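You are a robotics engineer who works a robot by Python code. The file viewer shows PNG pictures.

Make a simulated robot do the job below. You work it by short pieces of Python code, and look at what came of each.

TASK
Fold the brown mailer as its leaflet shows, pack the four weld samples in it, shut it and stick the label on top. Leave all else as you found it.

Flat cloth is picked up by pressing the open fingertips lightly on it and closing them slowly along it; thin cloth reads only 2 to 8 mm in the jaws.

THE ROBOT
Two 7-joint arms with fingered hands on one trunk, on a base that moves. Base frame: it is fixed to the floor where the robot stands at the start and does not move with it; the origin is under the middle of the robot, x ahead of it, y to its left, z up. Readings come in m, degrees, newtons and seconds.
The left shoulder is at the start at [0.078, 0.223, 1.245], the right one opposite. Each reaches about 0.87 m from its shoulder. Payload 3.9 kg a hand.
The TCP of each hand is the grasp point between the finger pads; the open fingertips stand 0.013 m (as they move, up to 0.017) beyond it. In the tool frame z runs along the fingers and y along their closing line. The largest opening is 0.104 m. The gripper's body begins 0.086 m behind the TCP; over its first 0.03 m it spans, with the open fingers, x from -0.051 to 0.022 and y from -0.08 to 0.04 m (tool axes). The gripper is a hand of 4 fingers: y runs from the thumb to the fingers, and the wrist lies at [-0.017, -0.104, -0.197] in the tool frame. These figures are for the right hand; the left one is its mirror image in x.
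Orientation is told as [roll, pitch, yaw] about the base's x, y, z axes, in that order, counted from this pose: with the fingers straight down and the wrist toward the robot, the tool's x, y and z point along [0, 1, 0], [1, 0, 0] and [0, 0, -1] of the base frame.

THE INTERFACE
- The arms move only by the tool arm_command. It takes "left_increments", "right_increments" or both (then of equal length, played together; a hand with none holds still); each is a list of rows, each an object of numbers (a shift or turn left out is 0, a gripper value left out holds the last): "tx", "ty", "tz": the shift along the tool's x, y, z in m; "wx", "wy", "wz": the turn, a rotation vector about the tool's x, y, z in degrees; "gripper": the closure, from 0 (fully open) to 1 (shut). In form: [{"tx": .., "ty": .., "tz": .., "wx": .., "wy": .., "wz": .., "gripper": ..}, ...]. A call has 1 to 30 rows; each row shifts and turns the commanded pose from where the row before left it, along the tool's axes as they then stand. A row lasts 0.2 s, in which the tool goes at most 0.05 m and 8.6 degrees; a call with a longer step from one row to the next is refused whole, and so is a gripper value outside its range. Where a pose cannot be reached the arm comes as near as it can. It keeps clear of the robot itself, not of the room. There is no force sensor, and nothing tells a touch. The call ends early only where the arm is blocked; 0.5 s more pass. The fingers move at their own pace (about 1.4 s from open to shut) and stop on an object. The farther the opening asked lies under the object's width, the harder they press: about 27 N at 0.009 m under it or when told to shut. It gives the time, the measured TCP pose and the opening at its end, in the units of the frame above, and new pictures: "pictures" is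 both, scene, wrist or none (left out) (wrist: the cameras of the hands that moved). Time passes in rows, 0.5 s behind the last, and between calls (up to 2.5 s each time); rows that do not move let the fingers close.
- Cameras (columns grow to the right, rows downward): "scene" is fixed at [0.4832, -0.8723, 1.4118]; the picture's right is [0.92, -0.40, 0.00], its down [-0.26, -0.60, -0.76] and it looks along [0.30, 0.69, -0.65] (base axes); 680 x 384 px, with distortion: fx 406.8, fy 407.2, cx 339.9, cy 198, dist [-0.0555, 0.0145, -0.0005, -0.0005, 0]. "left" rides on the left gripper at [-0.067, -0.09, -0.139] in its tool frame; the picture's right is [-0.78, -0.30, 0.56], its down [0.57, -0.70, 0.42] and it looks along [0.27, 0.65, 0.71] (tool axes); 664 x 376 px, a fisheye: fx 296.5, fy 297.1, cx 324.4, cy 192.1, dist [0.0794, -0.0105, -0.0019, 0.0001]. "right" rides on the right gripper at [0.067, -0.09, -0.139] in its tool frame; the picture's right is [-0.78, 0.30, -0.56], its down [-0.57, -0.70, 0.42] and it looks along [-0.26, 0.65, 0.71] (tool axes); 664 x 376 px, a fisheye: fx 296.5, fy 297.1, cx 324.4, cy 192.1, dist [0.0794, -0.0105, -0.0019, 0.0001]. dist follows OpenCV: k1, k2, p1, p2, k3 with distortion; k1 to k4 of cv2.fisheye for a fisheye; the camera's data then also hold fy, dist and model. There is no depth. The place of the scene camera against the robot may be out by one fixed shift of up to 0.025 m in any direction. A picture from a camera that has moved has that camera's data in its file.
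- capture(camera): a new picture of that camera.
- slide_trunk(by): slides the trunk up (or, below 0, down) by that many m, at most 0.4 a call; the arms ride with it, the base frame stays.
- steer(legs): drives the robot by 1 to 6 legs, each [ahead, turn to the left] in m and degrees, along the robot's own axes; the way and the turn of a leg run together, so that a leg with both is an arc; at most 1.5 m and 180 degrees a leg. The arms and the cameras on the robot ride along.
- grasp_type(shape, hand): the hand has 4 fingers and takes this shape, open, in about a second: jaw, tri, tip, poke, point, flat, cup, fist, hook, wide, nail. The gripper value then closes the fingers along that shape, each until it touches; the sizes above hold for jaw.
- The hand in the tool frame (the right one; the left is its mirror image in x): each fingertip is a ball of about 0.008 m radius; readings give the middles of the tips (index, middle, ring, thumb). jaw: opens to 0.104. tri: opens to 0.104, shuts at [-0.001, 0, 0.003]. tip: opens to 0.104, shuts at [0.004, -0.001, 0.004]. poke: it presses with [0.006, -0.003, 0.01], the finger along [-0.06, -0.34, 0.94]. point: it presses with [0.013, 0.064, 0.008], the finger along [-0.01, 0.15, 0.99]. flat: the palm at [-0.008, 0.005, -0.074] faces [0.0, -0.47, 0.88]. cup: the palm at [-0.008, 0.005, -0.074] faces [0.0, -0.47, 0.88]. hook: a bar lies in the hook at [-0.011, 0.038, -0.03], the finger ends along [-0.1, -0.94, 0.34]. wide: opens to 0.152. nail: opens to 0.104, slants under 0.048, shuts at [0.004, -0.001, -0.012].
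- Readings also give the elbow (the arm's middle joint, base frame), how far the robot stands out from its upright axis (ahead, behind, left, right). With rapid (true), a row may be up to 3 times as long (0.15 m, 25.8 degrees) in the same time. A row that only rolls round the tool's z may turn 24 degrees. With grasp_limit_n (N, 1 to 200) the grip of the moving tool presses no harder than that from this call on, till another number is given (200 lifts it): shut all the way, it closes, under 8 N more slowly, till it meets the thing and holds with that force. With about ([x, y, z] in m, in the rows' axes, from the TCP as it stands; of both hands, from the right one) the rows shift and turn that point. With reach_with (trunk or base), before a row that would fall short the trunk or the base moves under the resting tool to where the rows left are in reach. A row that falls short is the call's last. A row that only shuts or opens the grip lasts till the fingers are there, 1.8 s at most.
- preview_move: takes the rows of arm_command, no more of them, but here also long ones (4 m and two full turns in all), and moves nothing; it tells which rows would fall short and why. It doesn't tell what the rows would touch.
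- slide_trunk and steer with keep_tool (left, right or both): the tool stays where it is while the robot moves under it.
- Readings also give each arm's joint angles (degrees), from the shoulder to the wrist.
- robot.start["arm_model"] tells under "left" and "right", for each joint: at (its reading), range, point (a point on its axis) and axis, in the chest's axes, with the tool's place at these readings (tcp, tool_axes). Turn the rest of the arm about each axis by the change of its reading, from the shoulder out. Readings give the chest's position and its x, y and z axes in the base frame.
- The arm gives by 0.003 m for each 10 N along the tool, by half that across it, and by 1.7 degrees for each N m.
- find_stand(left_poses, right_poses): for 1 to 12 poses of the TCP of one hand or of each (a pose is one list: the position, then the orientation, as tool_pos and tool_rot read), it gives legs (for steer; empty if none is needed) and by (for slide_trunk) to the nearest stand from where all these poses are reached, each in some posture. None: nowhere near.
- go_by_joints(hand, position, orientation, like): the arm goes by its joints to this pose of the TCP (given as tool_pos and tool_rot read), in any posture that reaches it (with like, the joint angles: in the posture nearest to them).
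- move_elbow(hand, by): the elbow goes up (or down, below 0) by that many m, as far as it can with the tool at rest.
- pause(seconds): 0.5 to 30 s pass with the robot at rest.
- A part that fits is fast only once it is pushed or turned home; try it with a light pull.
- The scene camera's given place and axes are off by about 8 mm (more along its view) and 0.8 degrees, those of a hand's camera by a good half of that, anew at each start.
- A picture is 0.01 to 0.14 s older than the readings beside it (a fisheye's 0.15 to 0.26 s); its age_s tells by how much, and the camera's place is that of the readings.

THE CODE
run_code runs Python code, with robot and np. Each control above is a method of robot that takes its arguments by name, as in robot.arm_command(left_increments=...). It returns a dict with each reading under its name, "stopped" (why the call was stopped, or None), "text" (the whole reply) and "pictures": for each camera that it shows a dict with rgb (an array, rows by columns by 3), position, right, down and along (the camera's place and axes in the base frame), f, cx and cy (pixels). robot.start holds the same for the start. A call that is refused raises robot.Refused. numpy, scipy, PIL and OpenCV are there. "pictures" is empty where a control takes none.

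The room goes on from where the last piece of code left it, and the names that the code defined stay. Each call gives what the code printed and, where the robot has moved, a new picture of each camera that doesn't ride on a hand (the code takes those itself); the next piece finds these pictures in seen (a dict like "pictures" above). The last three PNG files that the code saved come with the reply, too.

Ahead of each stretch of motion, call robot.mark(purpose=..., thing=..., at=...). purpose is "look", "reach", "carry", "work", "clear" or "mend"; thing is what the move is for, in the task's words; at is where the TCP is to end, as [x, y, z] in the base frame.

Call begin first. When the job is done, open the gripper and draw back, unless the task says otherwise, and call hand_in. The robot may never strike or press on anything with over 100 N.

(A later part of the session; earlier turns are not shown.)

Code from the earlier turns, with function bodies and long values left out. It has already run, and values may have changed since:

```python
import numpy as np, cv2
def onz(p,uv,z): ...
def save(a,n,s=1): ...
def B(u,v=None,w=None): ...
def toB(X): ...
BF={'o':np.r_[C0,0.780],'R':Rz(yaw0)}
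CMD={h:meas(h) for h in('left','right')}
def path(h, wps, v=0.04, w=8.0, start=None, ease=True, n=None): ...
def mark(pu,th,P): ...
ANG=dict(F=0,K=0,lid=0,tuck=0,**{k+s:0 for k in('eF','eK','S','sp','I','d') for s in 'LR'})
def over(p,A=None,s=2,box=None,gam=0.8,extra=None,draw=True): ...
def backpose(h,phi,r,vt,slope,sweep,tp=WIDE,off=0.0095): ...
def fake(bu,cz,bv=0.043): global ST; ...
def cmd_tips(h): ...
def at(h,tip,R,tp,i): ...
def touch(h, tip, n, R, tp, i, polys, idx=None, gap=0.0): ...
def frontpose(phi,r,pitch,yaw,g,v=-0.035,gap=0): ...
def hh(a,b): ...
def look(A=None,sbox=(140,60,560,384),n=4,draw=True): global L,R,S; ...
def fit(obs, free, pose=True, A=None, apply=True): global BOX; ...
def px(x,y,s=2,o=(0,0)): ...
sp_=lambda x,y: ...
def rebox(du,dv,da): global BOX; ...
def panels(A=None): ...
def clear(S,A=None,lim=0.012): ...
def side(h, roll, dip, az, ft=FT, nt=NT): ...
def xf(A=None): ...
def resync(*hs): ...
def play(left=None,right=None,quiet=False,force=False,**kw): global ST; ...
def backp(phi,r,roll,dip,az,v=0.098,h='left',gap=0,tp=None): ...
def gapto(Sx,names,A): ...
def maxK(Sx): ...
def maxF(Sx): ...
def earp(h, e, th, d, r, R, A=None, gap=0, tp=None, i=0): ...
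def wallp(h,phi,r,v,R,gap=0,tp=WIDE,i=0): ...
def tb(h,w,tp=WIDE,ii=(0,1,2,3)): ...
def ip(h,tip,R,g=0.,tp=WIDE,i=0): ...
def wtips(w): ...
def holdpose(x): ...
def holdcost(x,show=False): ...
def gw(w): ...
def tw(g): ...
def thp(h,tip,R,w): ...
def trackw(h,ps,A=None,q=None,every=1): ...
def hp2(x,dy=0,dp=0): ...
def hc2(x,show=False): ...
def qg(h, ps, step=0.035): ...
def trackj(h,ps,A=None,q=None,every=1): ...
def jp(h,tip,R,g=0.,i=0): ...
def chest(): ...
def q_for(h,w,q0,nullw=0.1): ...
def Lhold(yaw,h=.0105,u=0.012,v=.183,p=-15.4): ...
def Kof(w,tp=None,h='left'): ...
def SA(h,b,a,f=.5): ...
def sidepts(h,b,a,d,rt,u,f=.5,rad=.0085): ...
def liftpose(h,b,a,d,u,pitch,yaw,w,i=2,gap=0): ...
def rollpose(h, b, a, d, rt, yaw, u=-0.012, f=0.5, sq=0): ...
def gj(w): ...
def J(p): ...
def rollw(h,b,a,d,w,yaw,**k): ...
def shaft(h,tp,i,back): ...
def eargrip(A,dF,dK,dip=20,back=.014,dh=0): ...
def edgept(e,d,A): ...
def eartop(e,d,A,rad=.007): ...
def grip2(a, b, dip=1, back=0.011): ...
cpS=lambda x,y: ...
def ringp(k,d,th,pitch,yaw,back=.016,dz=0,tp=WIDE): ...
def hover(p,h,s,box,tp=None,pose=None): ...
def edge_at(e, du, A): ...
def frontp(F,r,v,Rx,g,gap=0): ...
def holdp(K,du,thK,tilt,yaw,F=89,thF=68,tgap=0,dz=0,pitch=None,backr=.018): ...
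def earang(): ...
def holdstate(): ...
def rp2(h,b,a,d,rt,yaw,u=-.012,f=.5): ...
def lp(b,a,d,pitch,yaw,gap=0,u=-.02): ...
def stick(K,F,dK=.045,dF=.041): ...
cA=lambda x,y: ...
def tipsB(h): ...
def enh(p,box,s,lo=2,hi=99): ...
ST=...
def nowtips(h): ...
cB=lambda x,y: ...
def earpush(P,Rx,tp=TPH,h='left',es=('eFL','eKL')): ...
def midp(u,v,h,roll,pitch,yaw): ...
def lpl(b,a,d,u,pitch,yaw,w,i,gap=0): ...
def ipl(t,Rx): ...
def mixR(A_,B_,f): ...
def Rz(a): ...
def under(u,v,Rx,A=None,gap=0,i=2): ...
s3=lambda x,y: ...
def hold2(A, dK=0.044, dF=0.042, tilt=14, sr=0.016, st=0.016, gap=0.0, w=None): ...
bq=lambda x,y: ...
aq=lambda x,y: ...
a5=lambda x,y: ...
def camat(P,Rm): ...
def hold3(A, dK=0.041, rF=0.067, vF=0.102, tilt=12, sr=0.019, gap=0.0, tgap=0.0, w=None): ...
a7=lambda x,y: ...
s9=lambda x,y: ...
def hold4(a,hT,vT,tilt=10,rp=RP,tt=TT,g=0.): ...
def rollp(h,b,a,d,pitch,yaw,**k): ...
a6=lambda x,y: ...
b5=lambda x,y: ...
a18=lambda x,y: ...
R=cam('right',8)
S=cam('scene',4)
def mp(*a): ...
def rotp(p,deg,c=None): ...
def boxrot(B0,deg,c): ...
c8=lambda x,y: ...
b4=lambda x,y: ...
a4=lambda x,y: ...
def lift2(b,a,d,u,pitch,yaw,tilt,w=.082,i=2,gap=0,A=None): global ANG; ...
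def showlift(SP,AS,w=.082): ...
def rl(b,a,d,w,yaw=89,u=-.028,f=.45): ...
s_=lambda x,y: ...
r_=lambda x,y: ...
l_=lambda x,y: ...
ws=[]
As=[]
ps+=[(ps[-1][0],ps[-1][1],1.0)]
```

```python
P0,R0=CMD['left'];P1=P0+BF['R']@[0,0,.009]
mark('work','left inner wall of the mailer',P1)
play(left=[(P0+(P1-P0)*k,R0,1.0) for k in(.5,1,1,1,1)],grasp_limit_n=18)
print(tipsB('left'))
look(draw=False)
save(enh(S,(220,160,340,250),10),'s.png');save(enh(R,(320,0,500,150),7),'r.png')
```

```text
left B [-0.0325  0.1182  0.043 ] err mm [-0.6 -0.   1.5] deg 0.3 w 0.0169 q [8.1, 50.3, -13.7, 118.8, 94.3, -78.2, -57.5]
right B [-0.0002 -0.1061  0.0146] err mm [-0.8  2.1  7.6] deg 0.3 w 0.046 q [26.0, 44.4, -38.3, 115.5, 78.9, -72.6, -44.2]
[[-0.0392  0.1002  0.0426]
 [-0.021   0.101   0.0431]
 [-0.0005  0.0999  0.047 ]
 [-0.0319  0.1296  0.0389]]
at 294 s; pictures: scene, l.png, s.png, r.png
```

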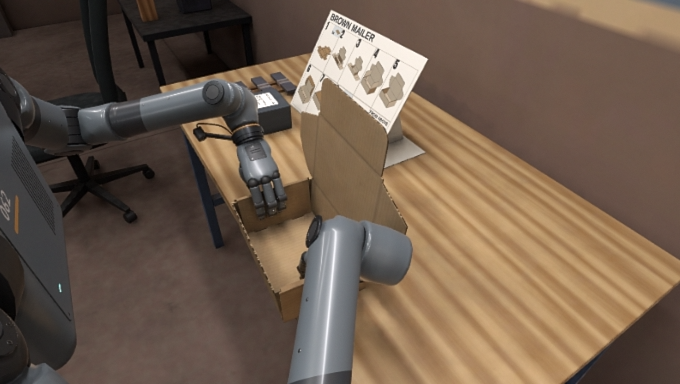

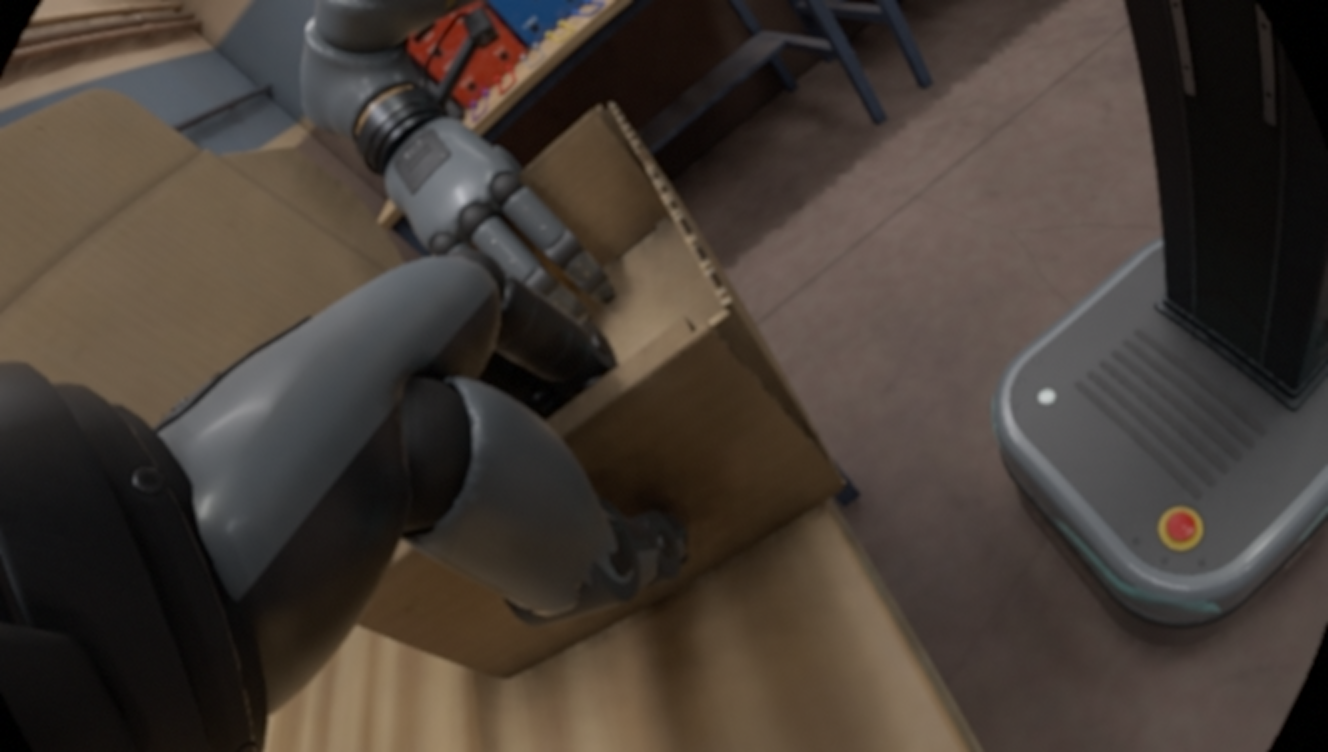

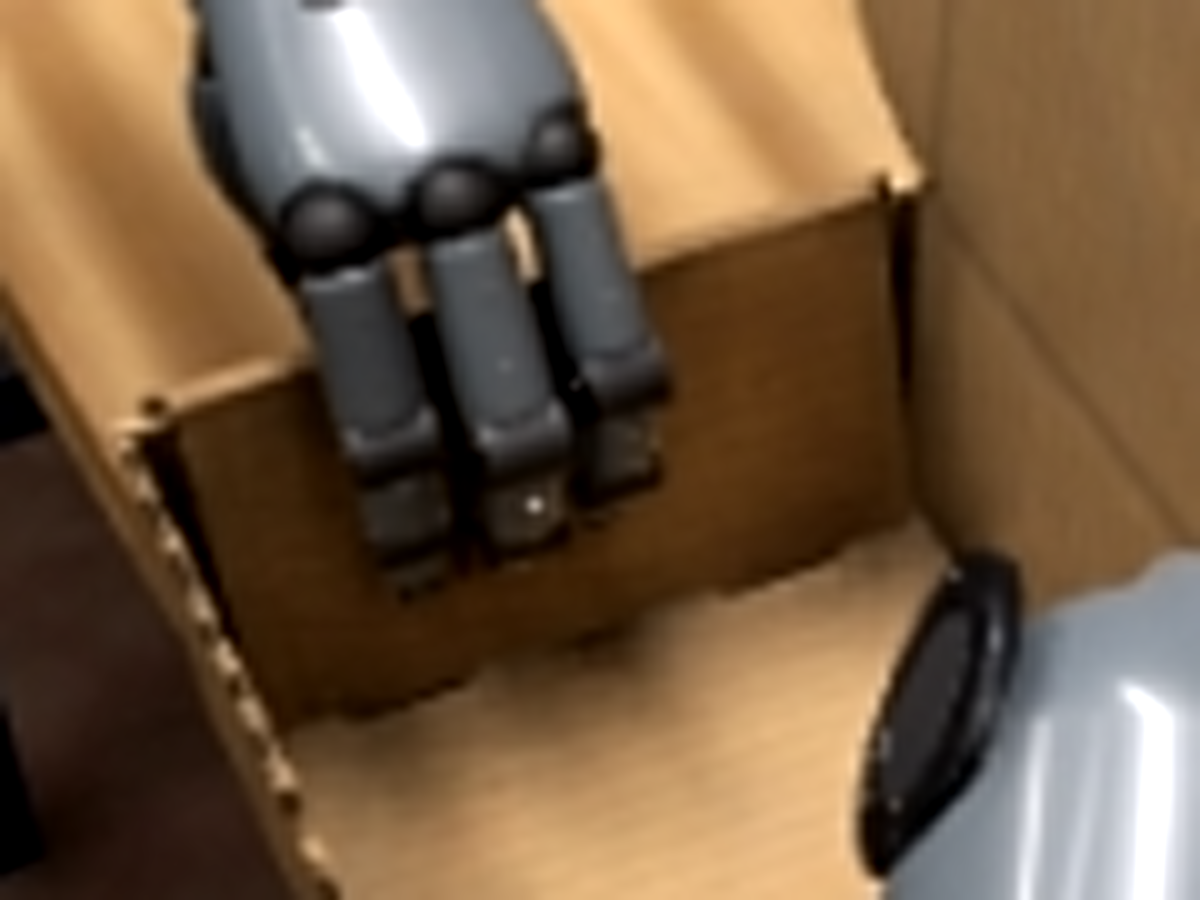

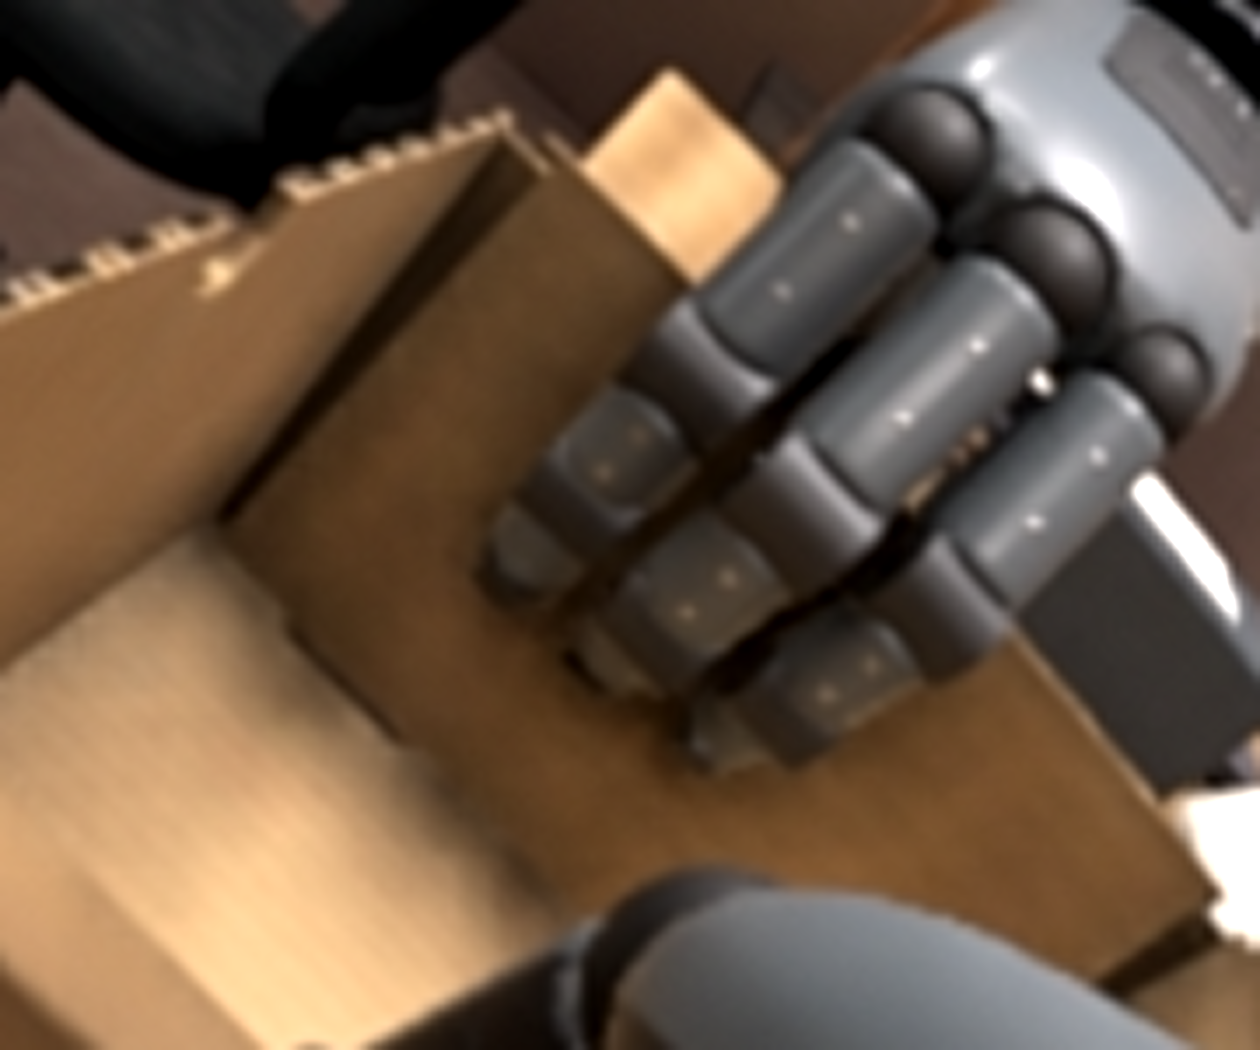

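```python
print(nowtips('left'));print(ST['left_fingertips'])
look(draw=False)
save(enh(S,(220,160,340,250),10),'s.png');save(enh(R,(320,0,500,150),7),'r.png')
# tab ends on the floor, from the scene and right pictures
for p_,pts in((S,[px(340,717,10,(220,160)),px(465,685,10,(220,160)),px(718,598,10,(220,160)),px(835,553,10,(220,160))]),(R,[px(290,632,7,(320,0)),px(402,745,7,(320,0))])):
    print([np.round(toB(onz(p_,q,0.783)),4).tolist() for q in pts])
```

```text
[[-0.0402  0.1011  0.042 ]
 [-0.0212  0.1008  0.043 ]
 [-0.0002  0.0995  0.048 ]
 [-0.0314  0.1285  0.038 ]]
[[-0.0072, 0.0174, 0.004], [0.011, 0.0172, 0.0035], [0.0315, 0.0196, 0.0], [0.0009, -0.012, 0.0017]]
[[[-0.0606, 0.1018, 0.003]], [[-0.034, 0.0993, 0.003]], [[0.0236, 0.1005, 0.003]], [[0.0517, 0.1025, 0.003]]]
[[[-0.0586, 0.0997, 0.003]], [[-0.0329, 0.0999, 0.003]]]
at 294 s; pictures: scene, l.png, s.png, r.png
```

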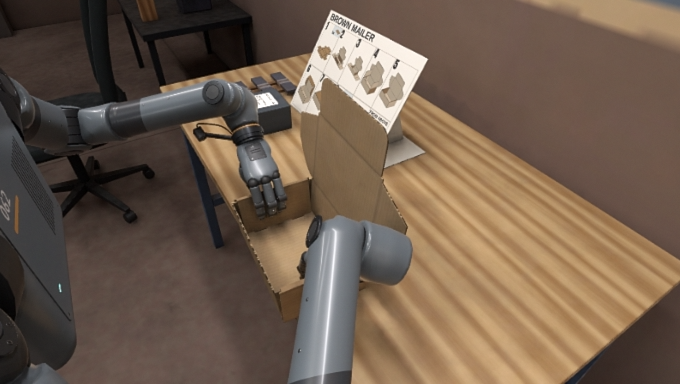

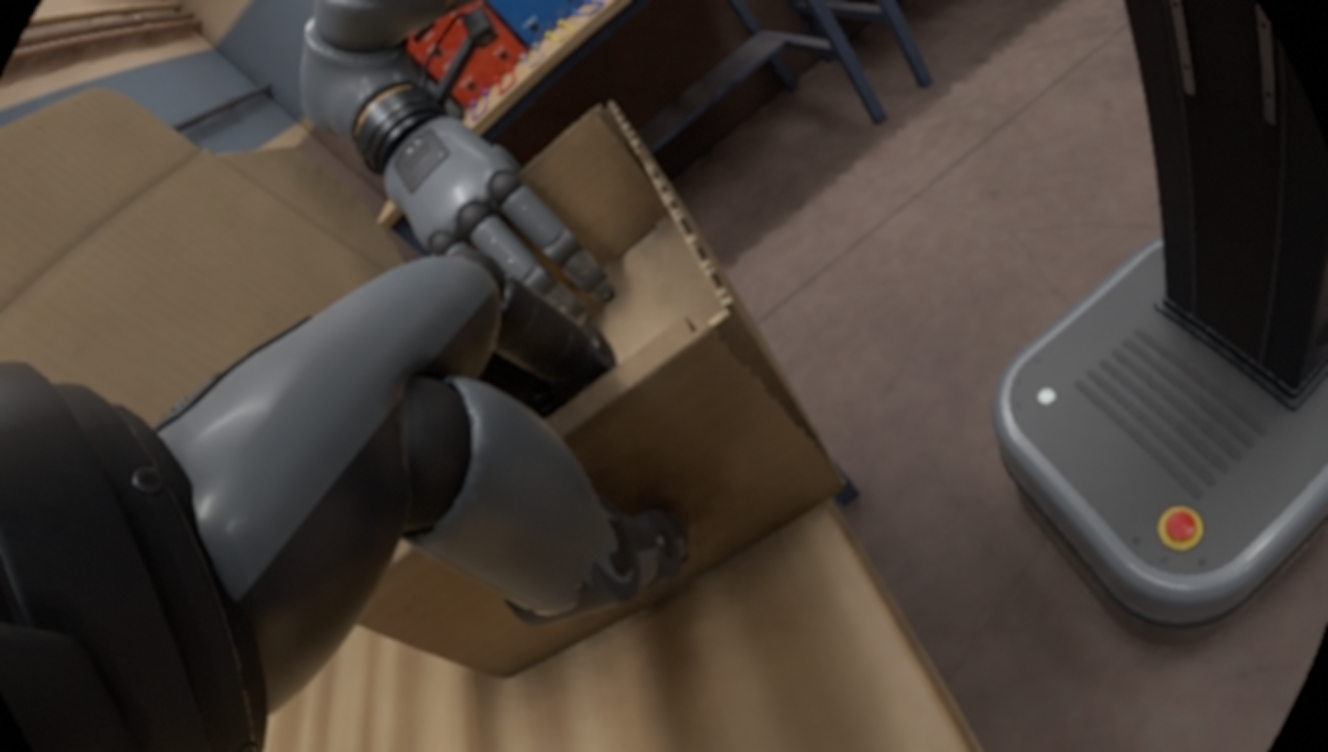

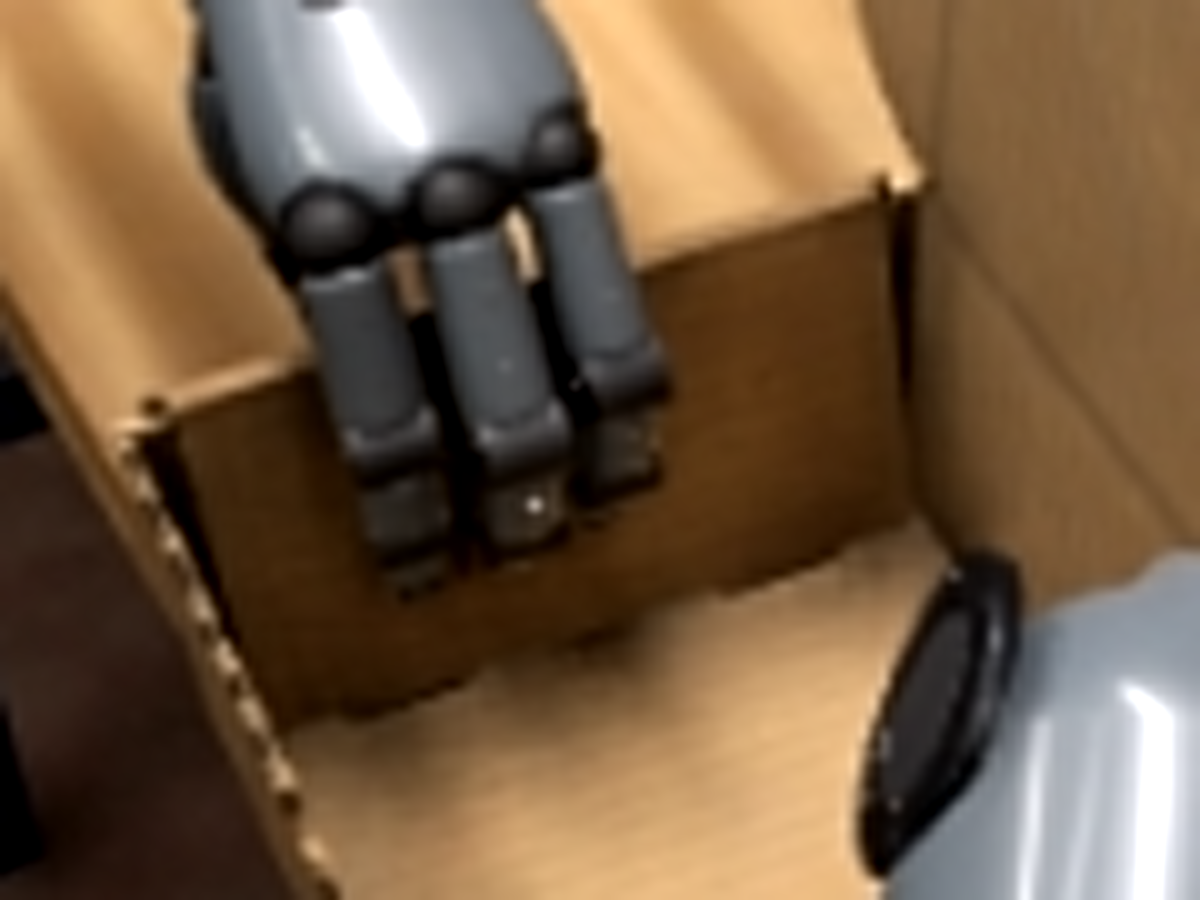

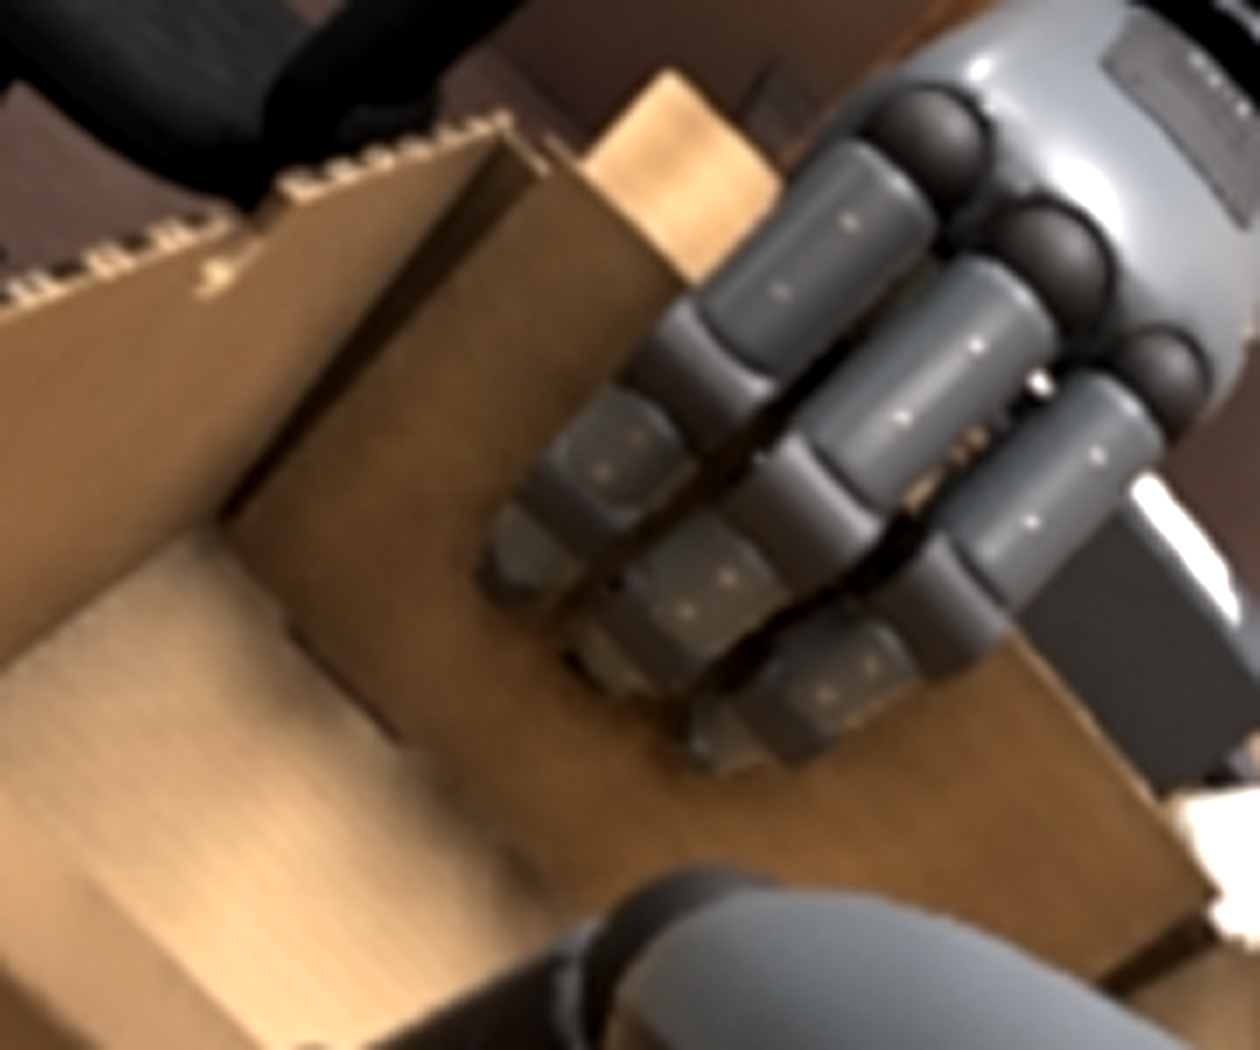

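```python
P0,R0=CMD['left'];P1=P0+BF['R']@[0,0,.002]
mark('work','left inner wall of the mailer',P1)
play(left=[(P1,R0,1.0)]*4,grasp_limit_n=30)
print(tipsB('left'))
look(draw=False)
save(enh(S,(220,160,340,250),10),'s.png');save(enh(R,(320,0,500,150),7),'r.png')
```

```text
left B [-0.0322  0.1191  0.0438] err mm [-0.4  0.9  0.3] deg 0.6 w 0.0114 q [8.1, 50.5, -13.5, 119.0, 94.3, -78.3, -57.3]
right B [-0.0001 -0.1065  0.0151] err mm [-0.7  1.7  8.1] deg 0.2 w 0.0453 q [25.8, 44.5, -37.9, 115.4, 79.4, -72.5, -44.7]
[[-0.0395  0.1069  0.0434]
 [-0.0206  0.1069  0.0443]
 [-0.0009  0.1058  0.0478]
 [-0.0319  0.1272  0.0408]]
at 295 s; pictures: scene, l.png, s.png, r.png
```

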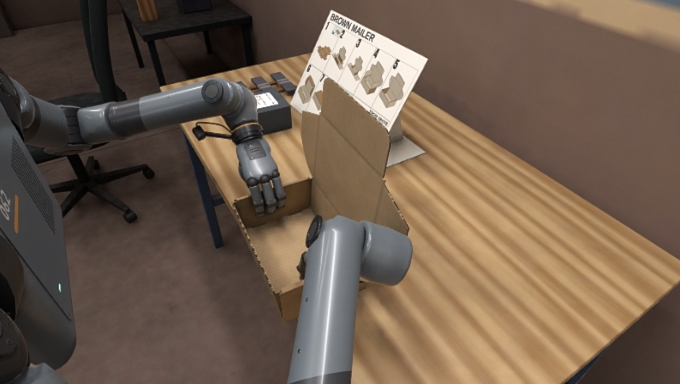

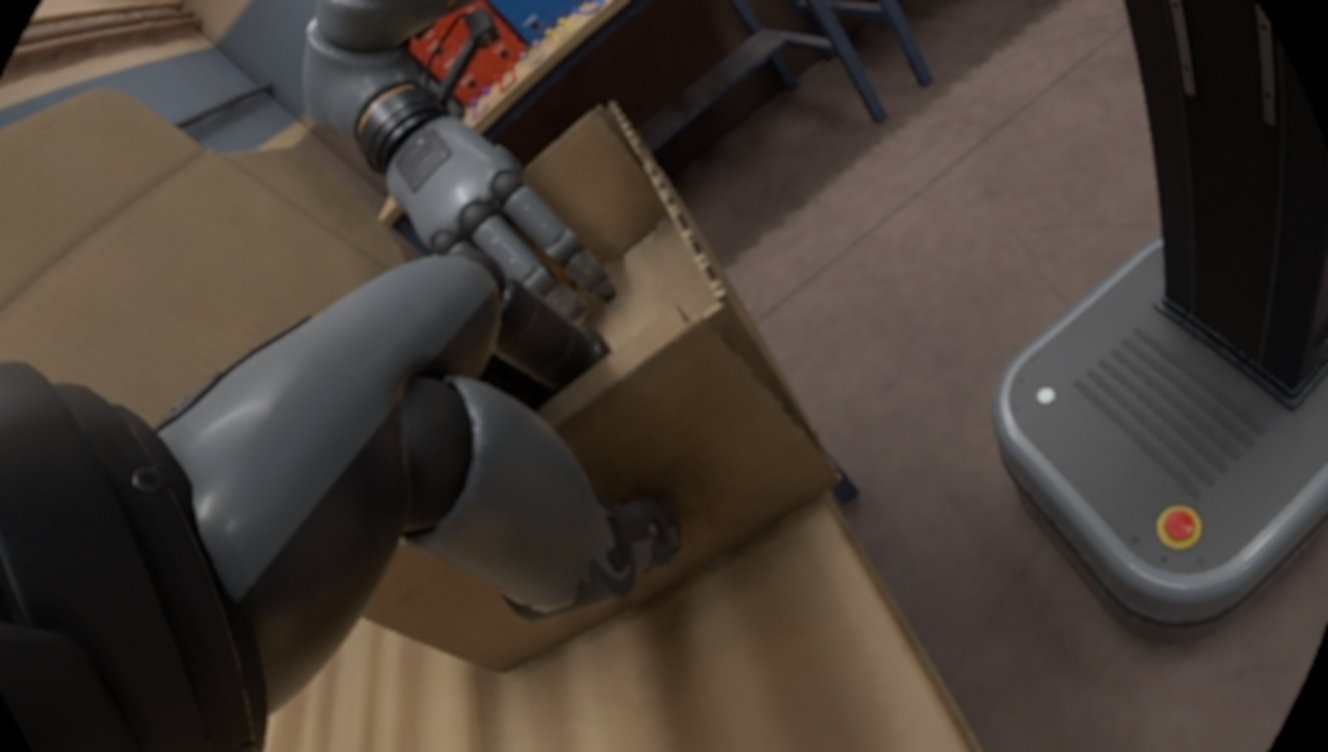

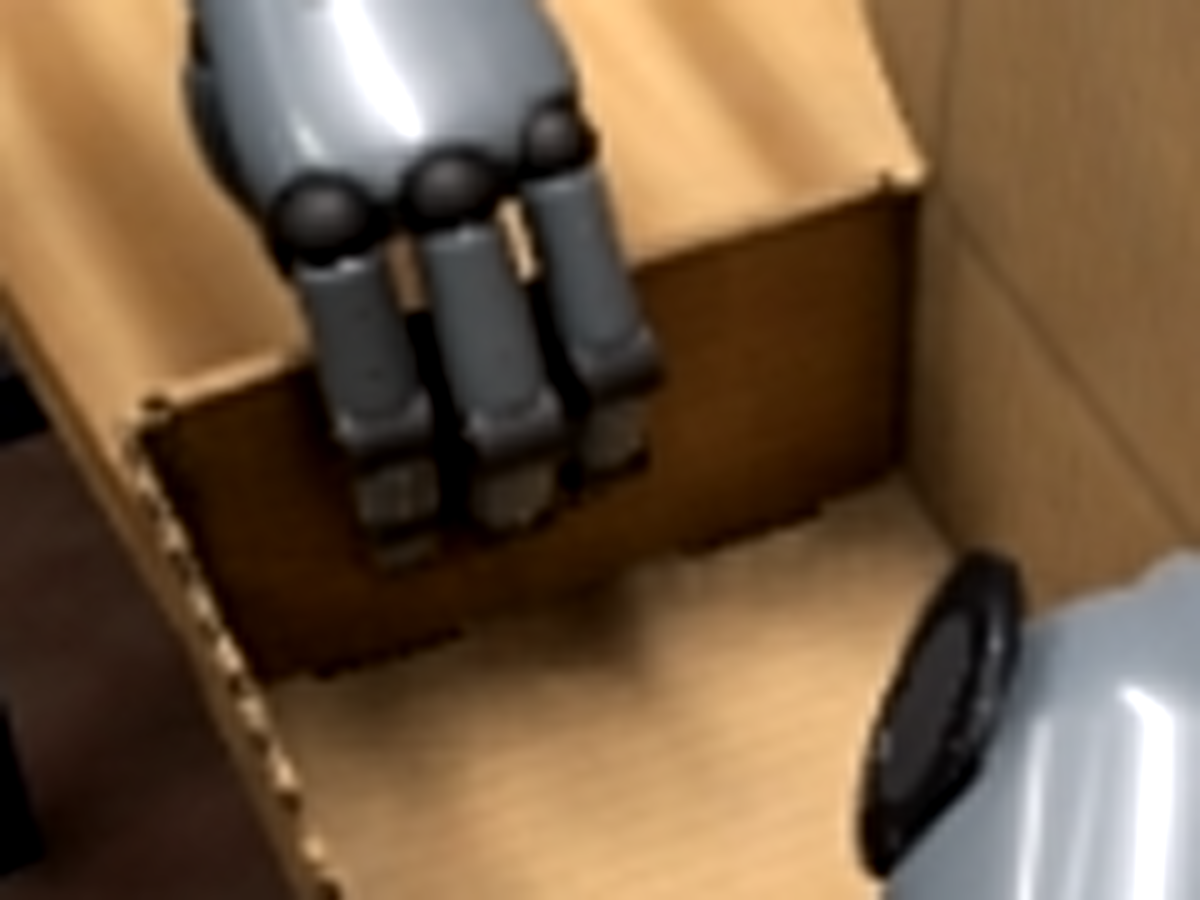

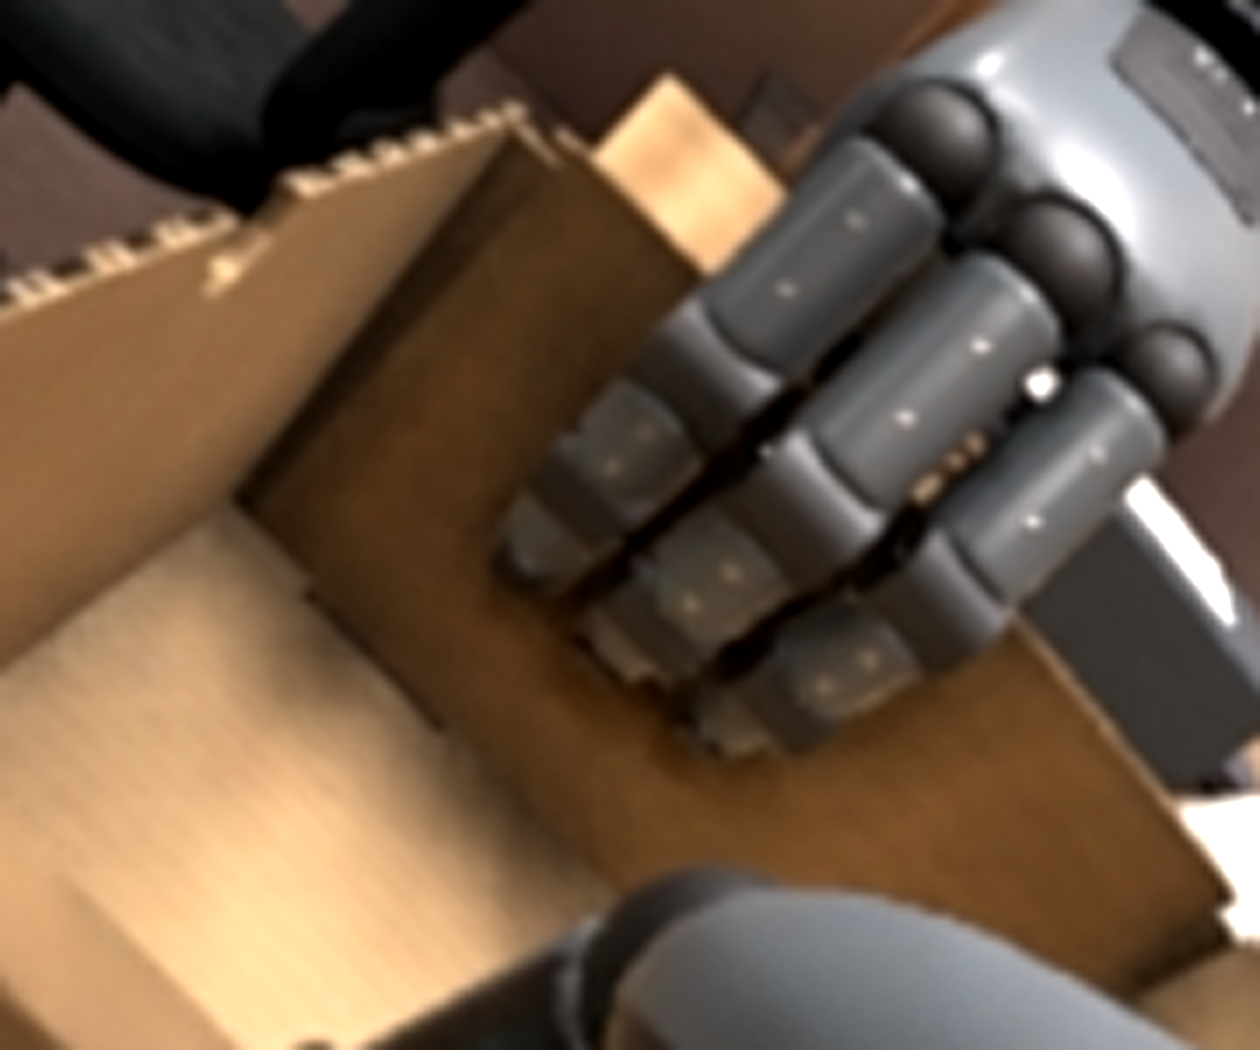

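```python
P0,R0=CMD['left'];b0=toB(P0)
hs=[.040,.036,.031,.026,.021,.017,.014]
mark('work','left inner wall of the mailer',B(b0[0],b0[1],.007))
play(left=[(B(b0[0],b0[1],h),R0,1.0) for h in hs],grasp_limit_n=15)
print(tipsB('left'))
look(draw=False)
save(enh(S,(220,160,340,250),10),'s.png');save(enh(R,(320,0,500,150),7),'r.png')
```

```text
left B [-0.0314  0.1174  0.0219] err mm [ 0.4 -0.8  7.9] deg 0.8 w 0.0111 q [7.7, 49.2, -15.4, 116.6, 92.7, -76.9, -60.2]
right B [ 0.0006 -0.1063  0.0132] err mm [0.  1.9 6.2] deg 0.4 w 0.046 q [25.8, 44.4, -38.1, 115.4, 79.1, -72.5, -44.5]
[[-0.0387  0.1053  0.0214]
 [-0.0198  0.1052  0.0226]
 [-0.0007  0.1055  0.0245]
 [-0.031   0.1269  0.018 ]]
at 297 s; pictures: scene, l.png, s.png, r.png
```

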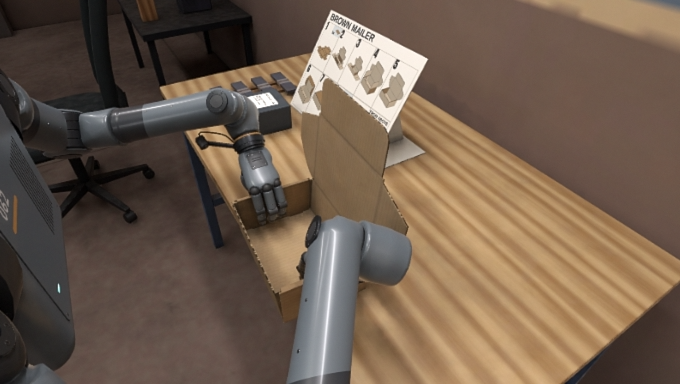

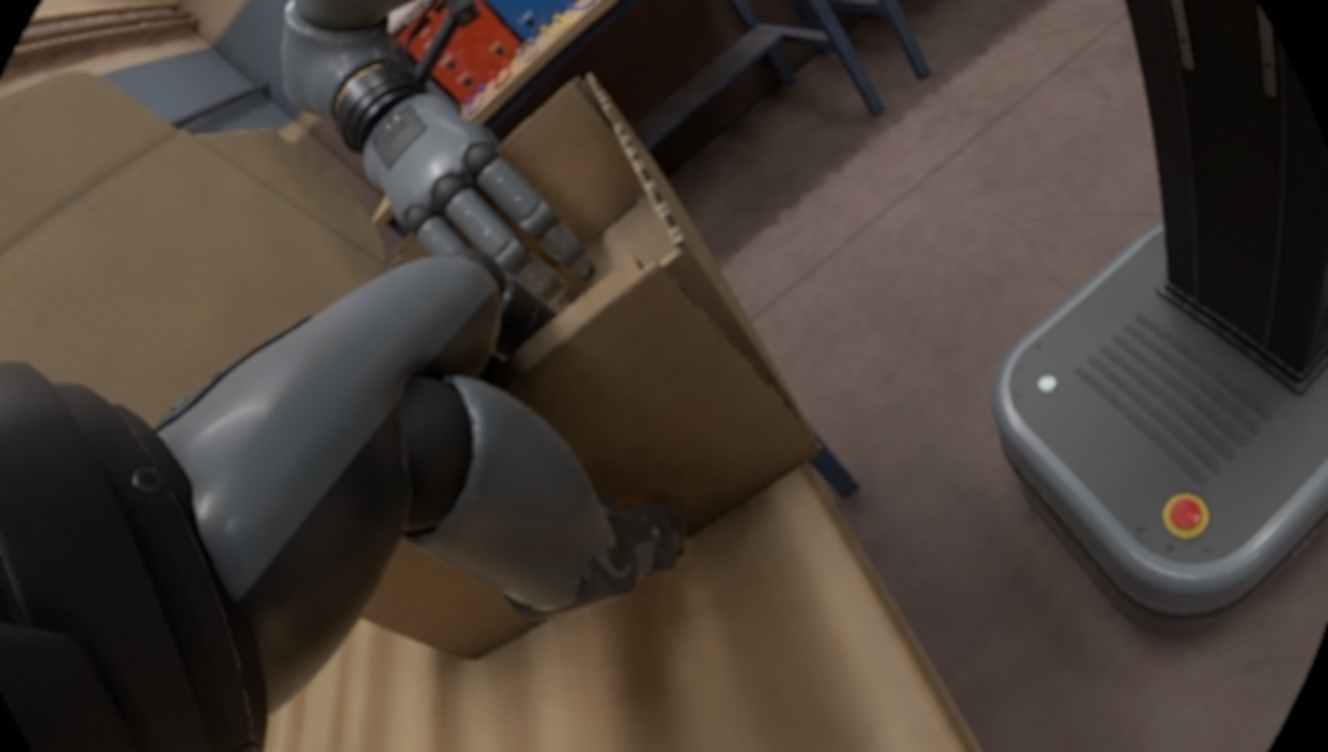

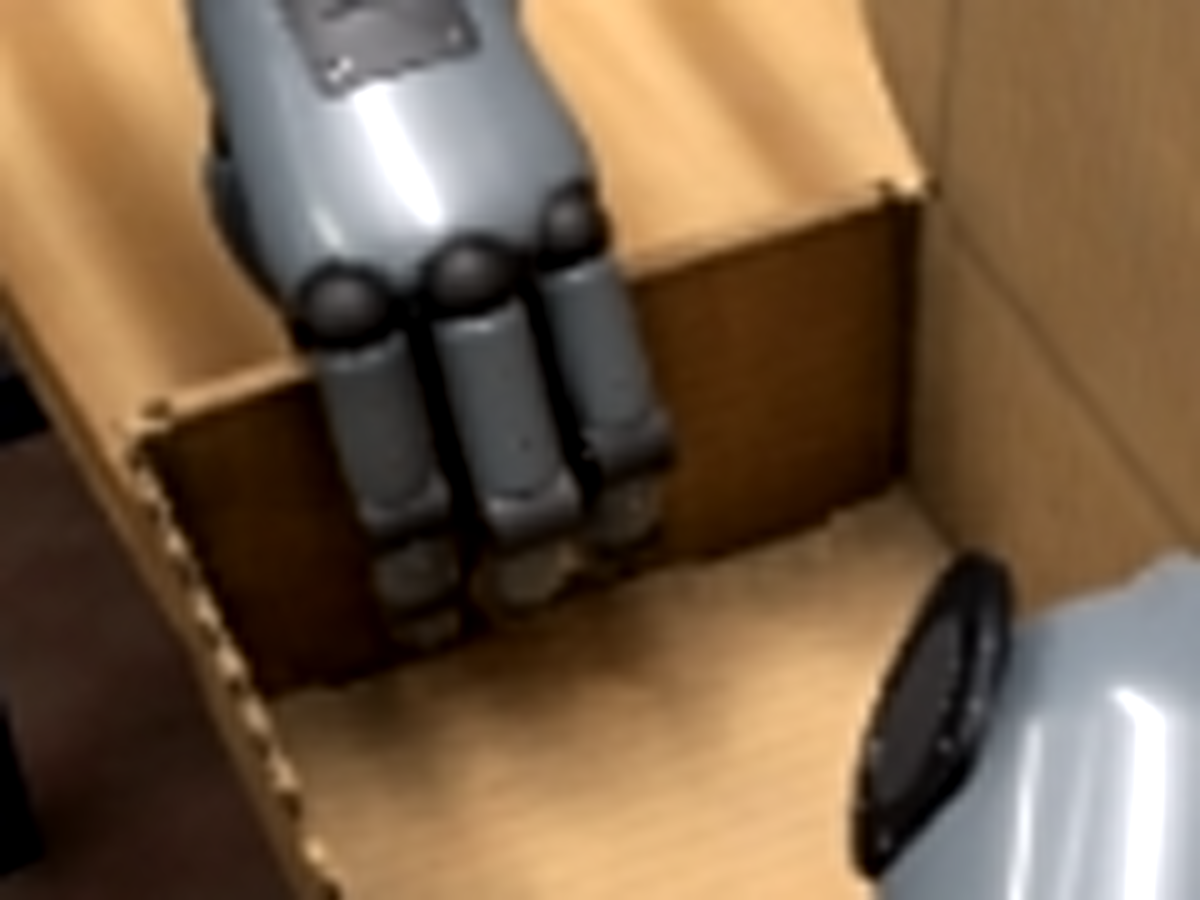

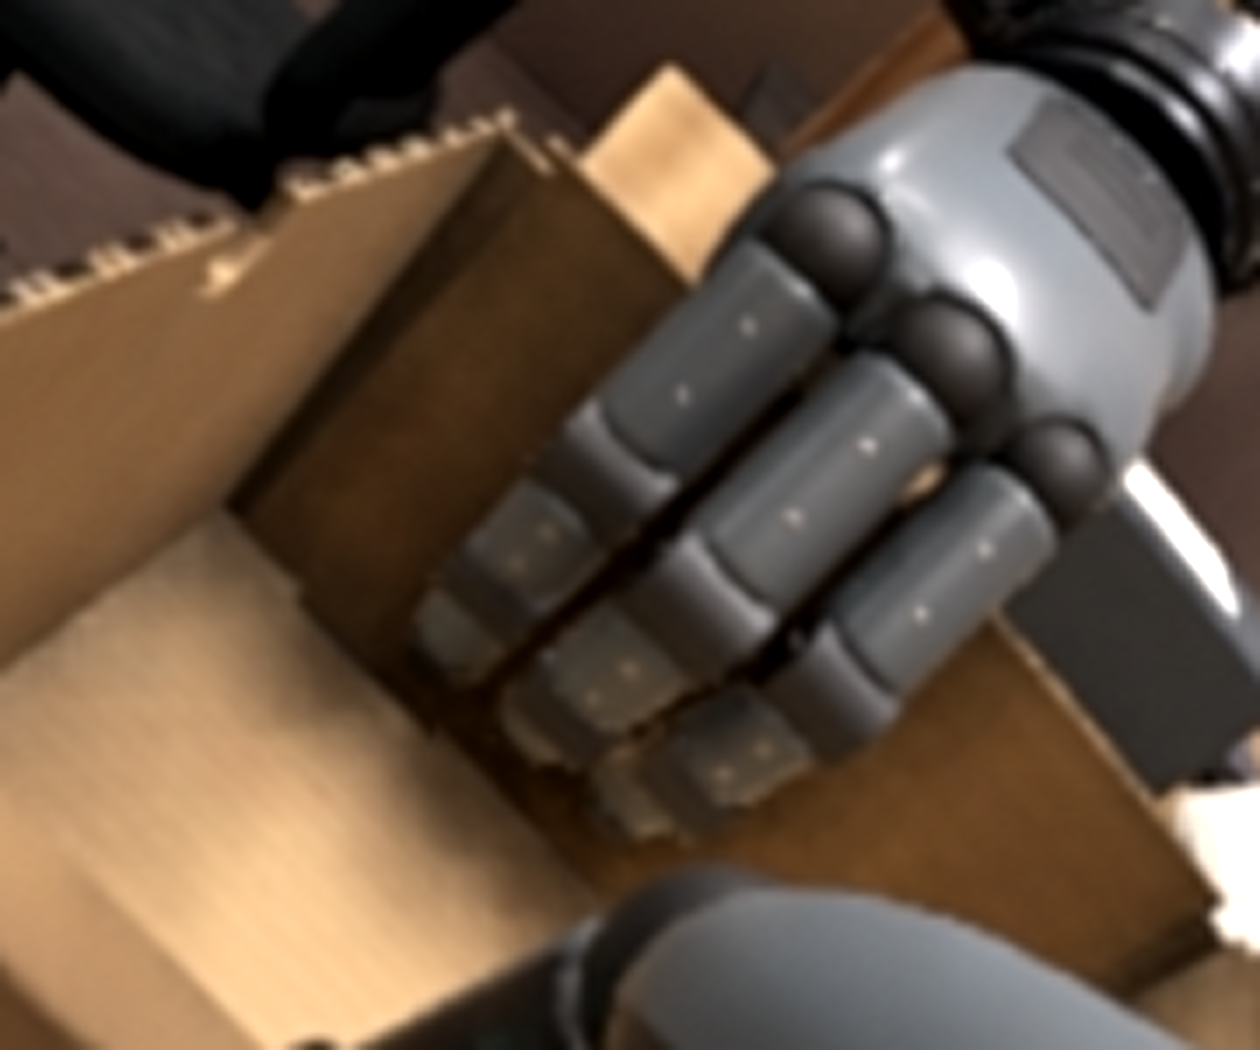

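```python
play(left=[(B(b0[0],b0[1],h),R0,1.0) for h in(.011,.008,.006,.005)])
print(tipsB('left'))
look(draw=False)
save(enh(S,(220,160,340,250),10),'s.png');save(enh(R,(320,0,500,150),7),'r.png')
```

```text
left B [-0.0302  0.1191  0.0154] err mm [ 1.6  0.8 10.4] deg 0.8 w 0.0111 q [7.6, 48.8, -16.1, 115.7, 92.1, -76.5, -61.1]
right B [ 0.0004 -0.1062  0.0133] err mm [-0.2  2.   6.3] deg 0.5 w 0.0462 q [25.8, 44.4, -38.1, 115.4, 79.0, -72.4, -44.4]
[[-0.0375  0.1069  0.0149]
 [-0.0186  0.1068  0.0161]
 [ 0.0005  0.1072  0.018 ]
 [-0.0304  0.1274  0.0119]]
at 298 s; pictures: scene, l.png, s.png, r.png
```

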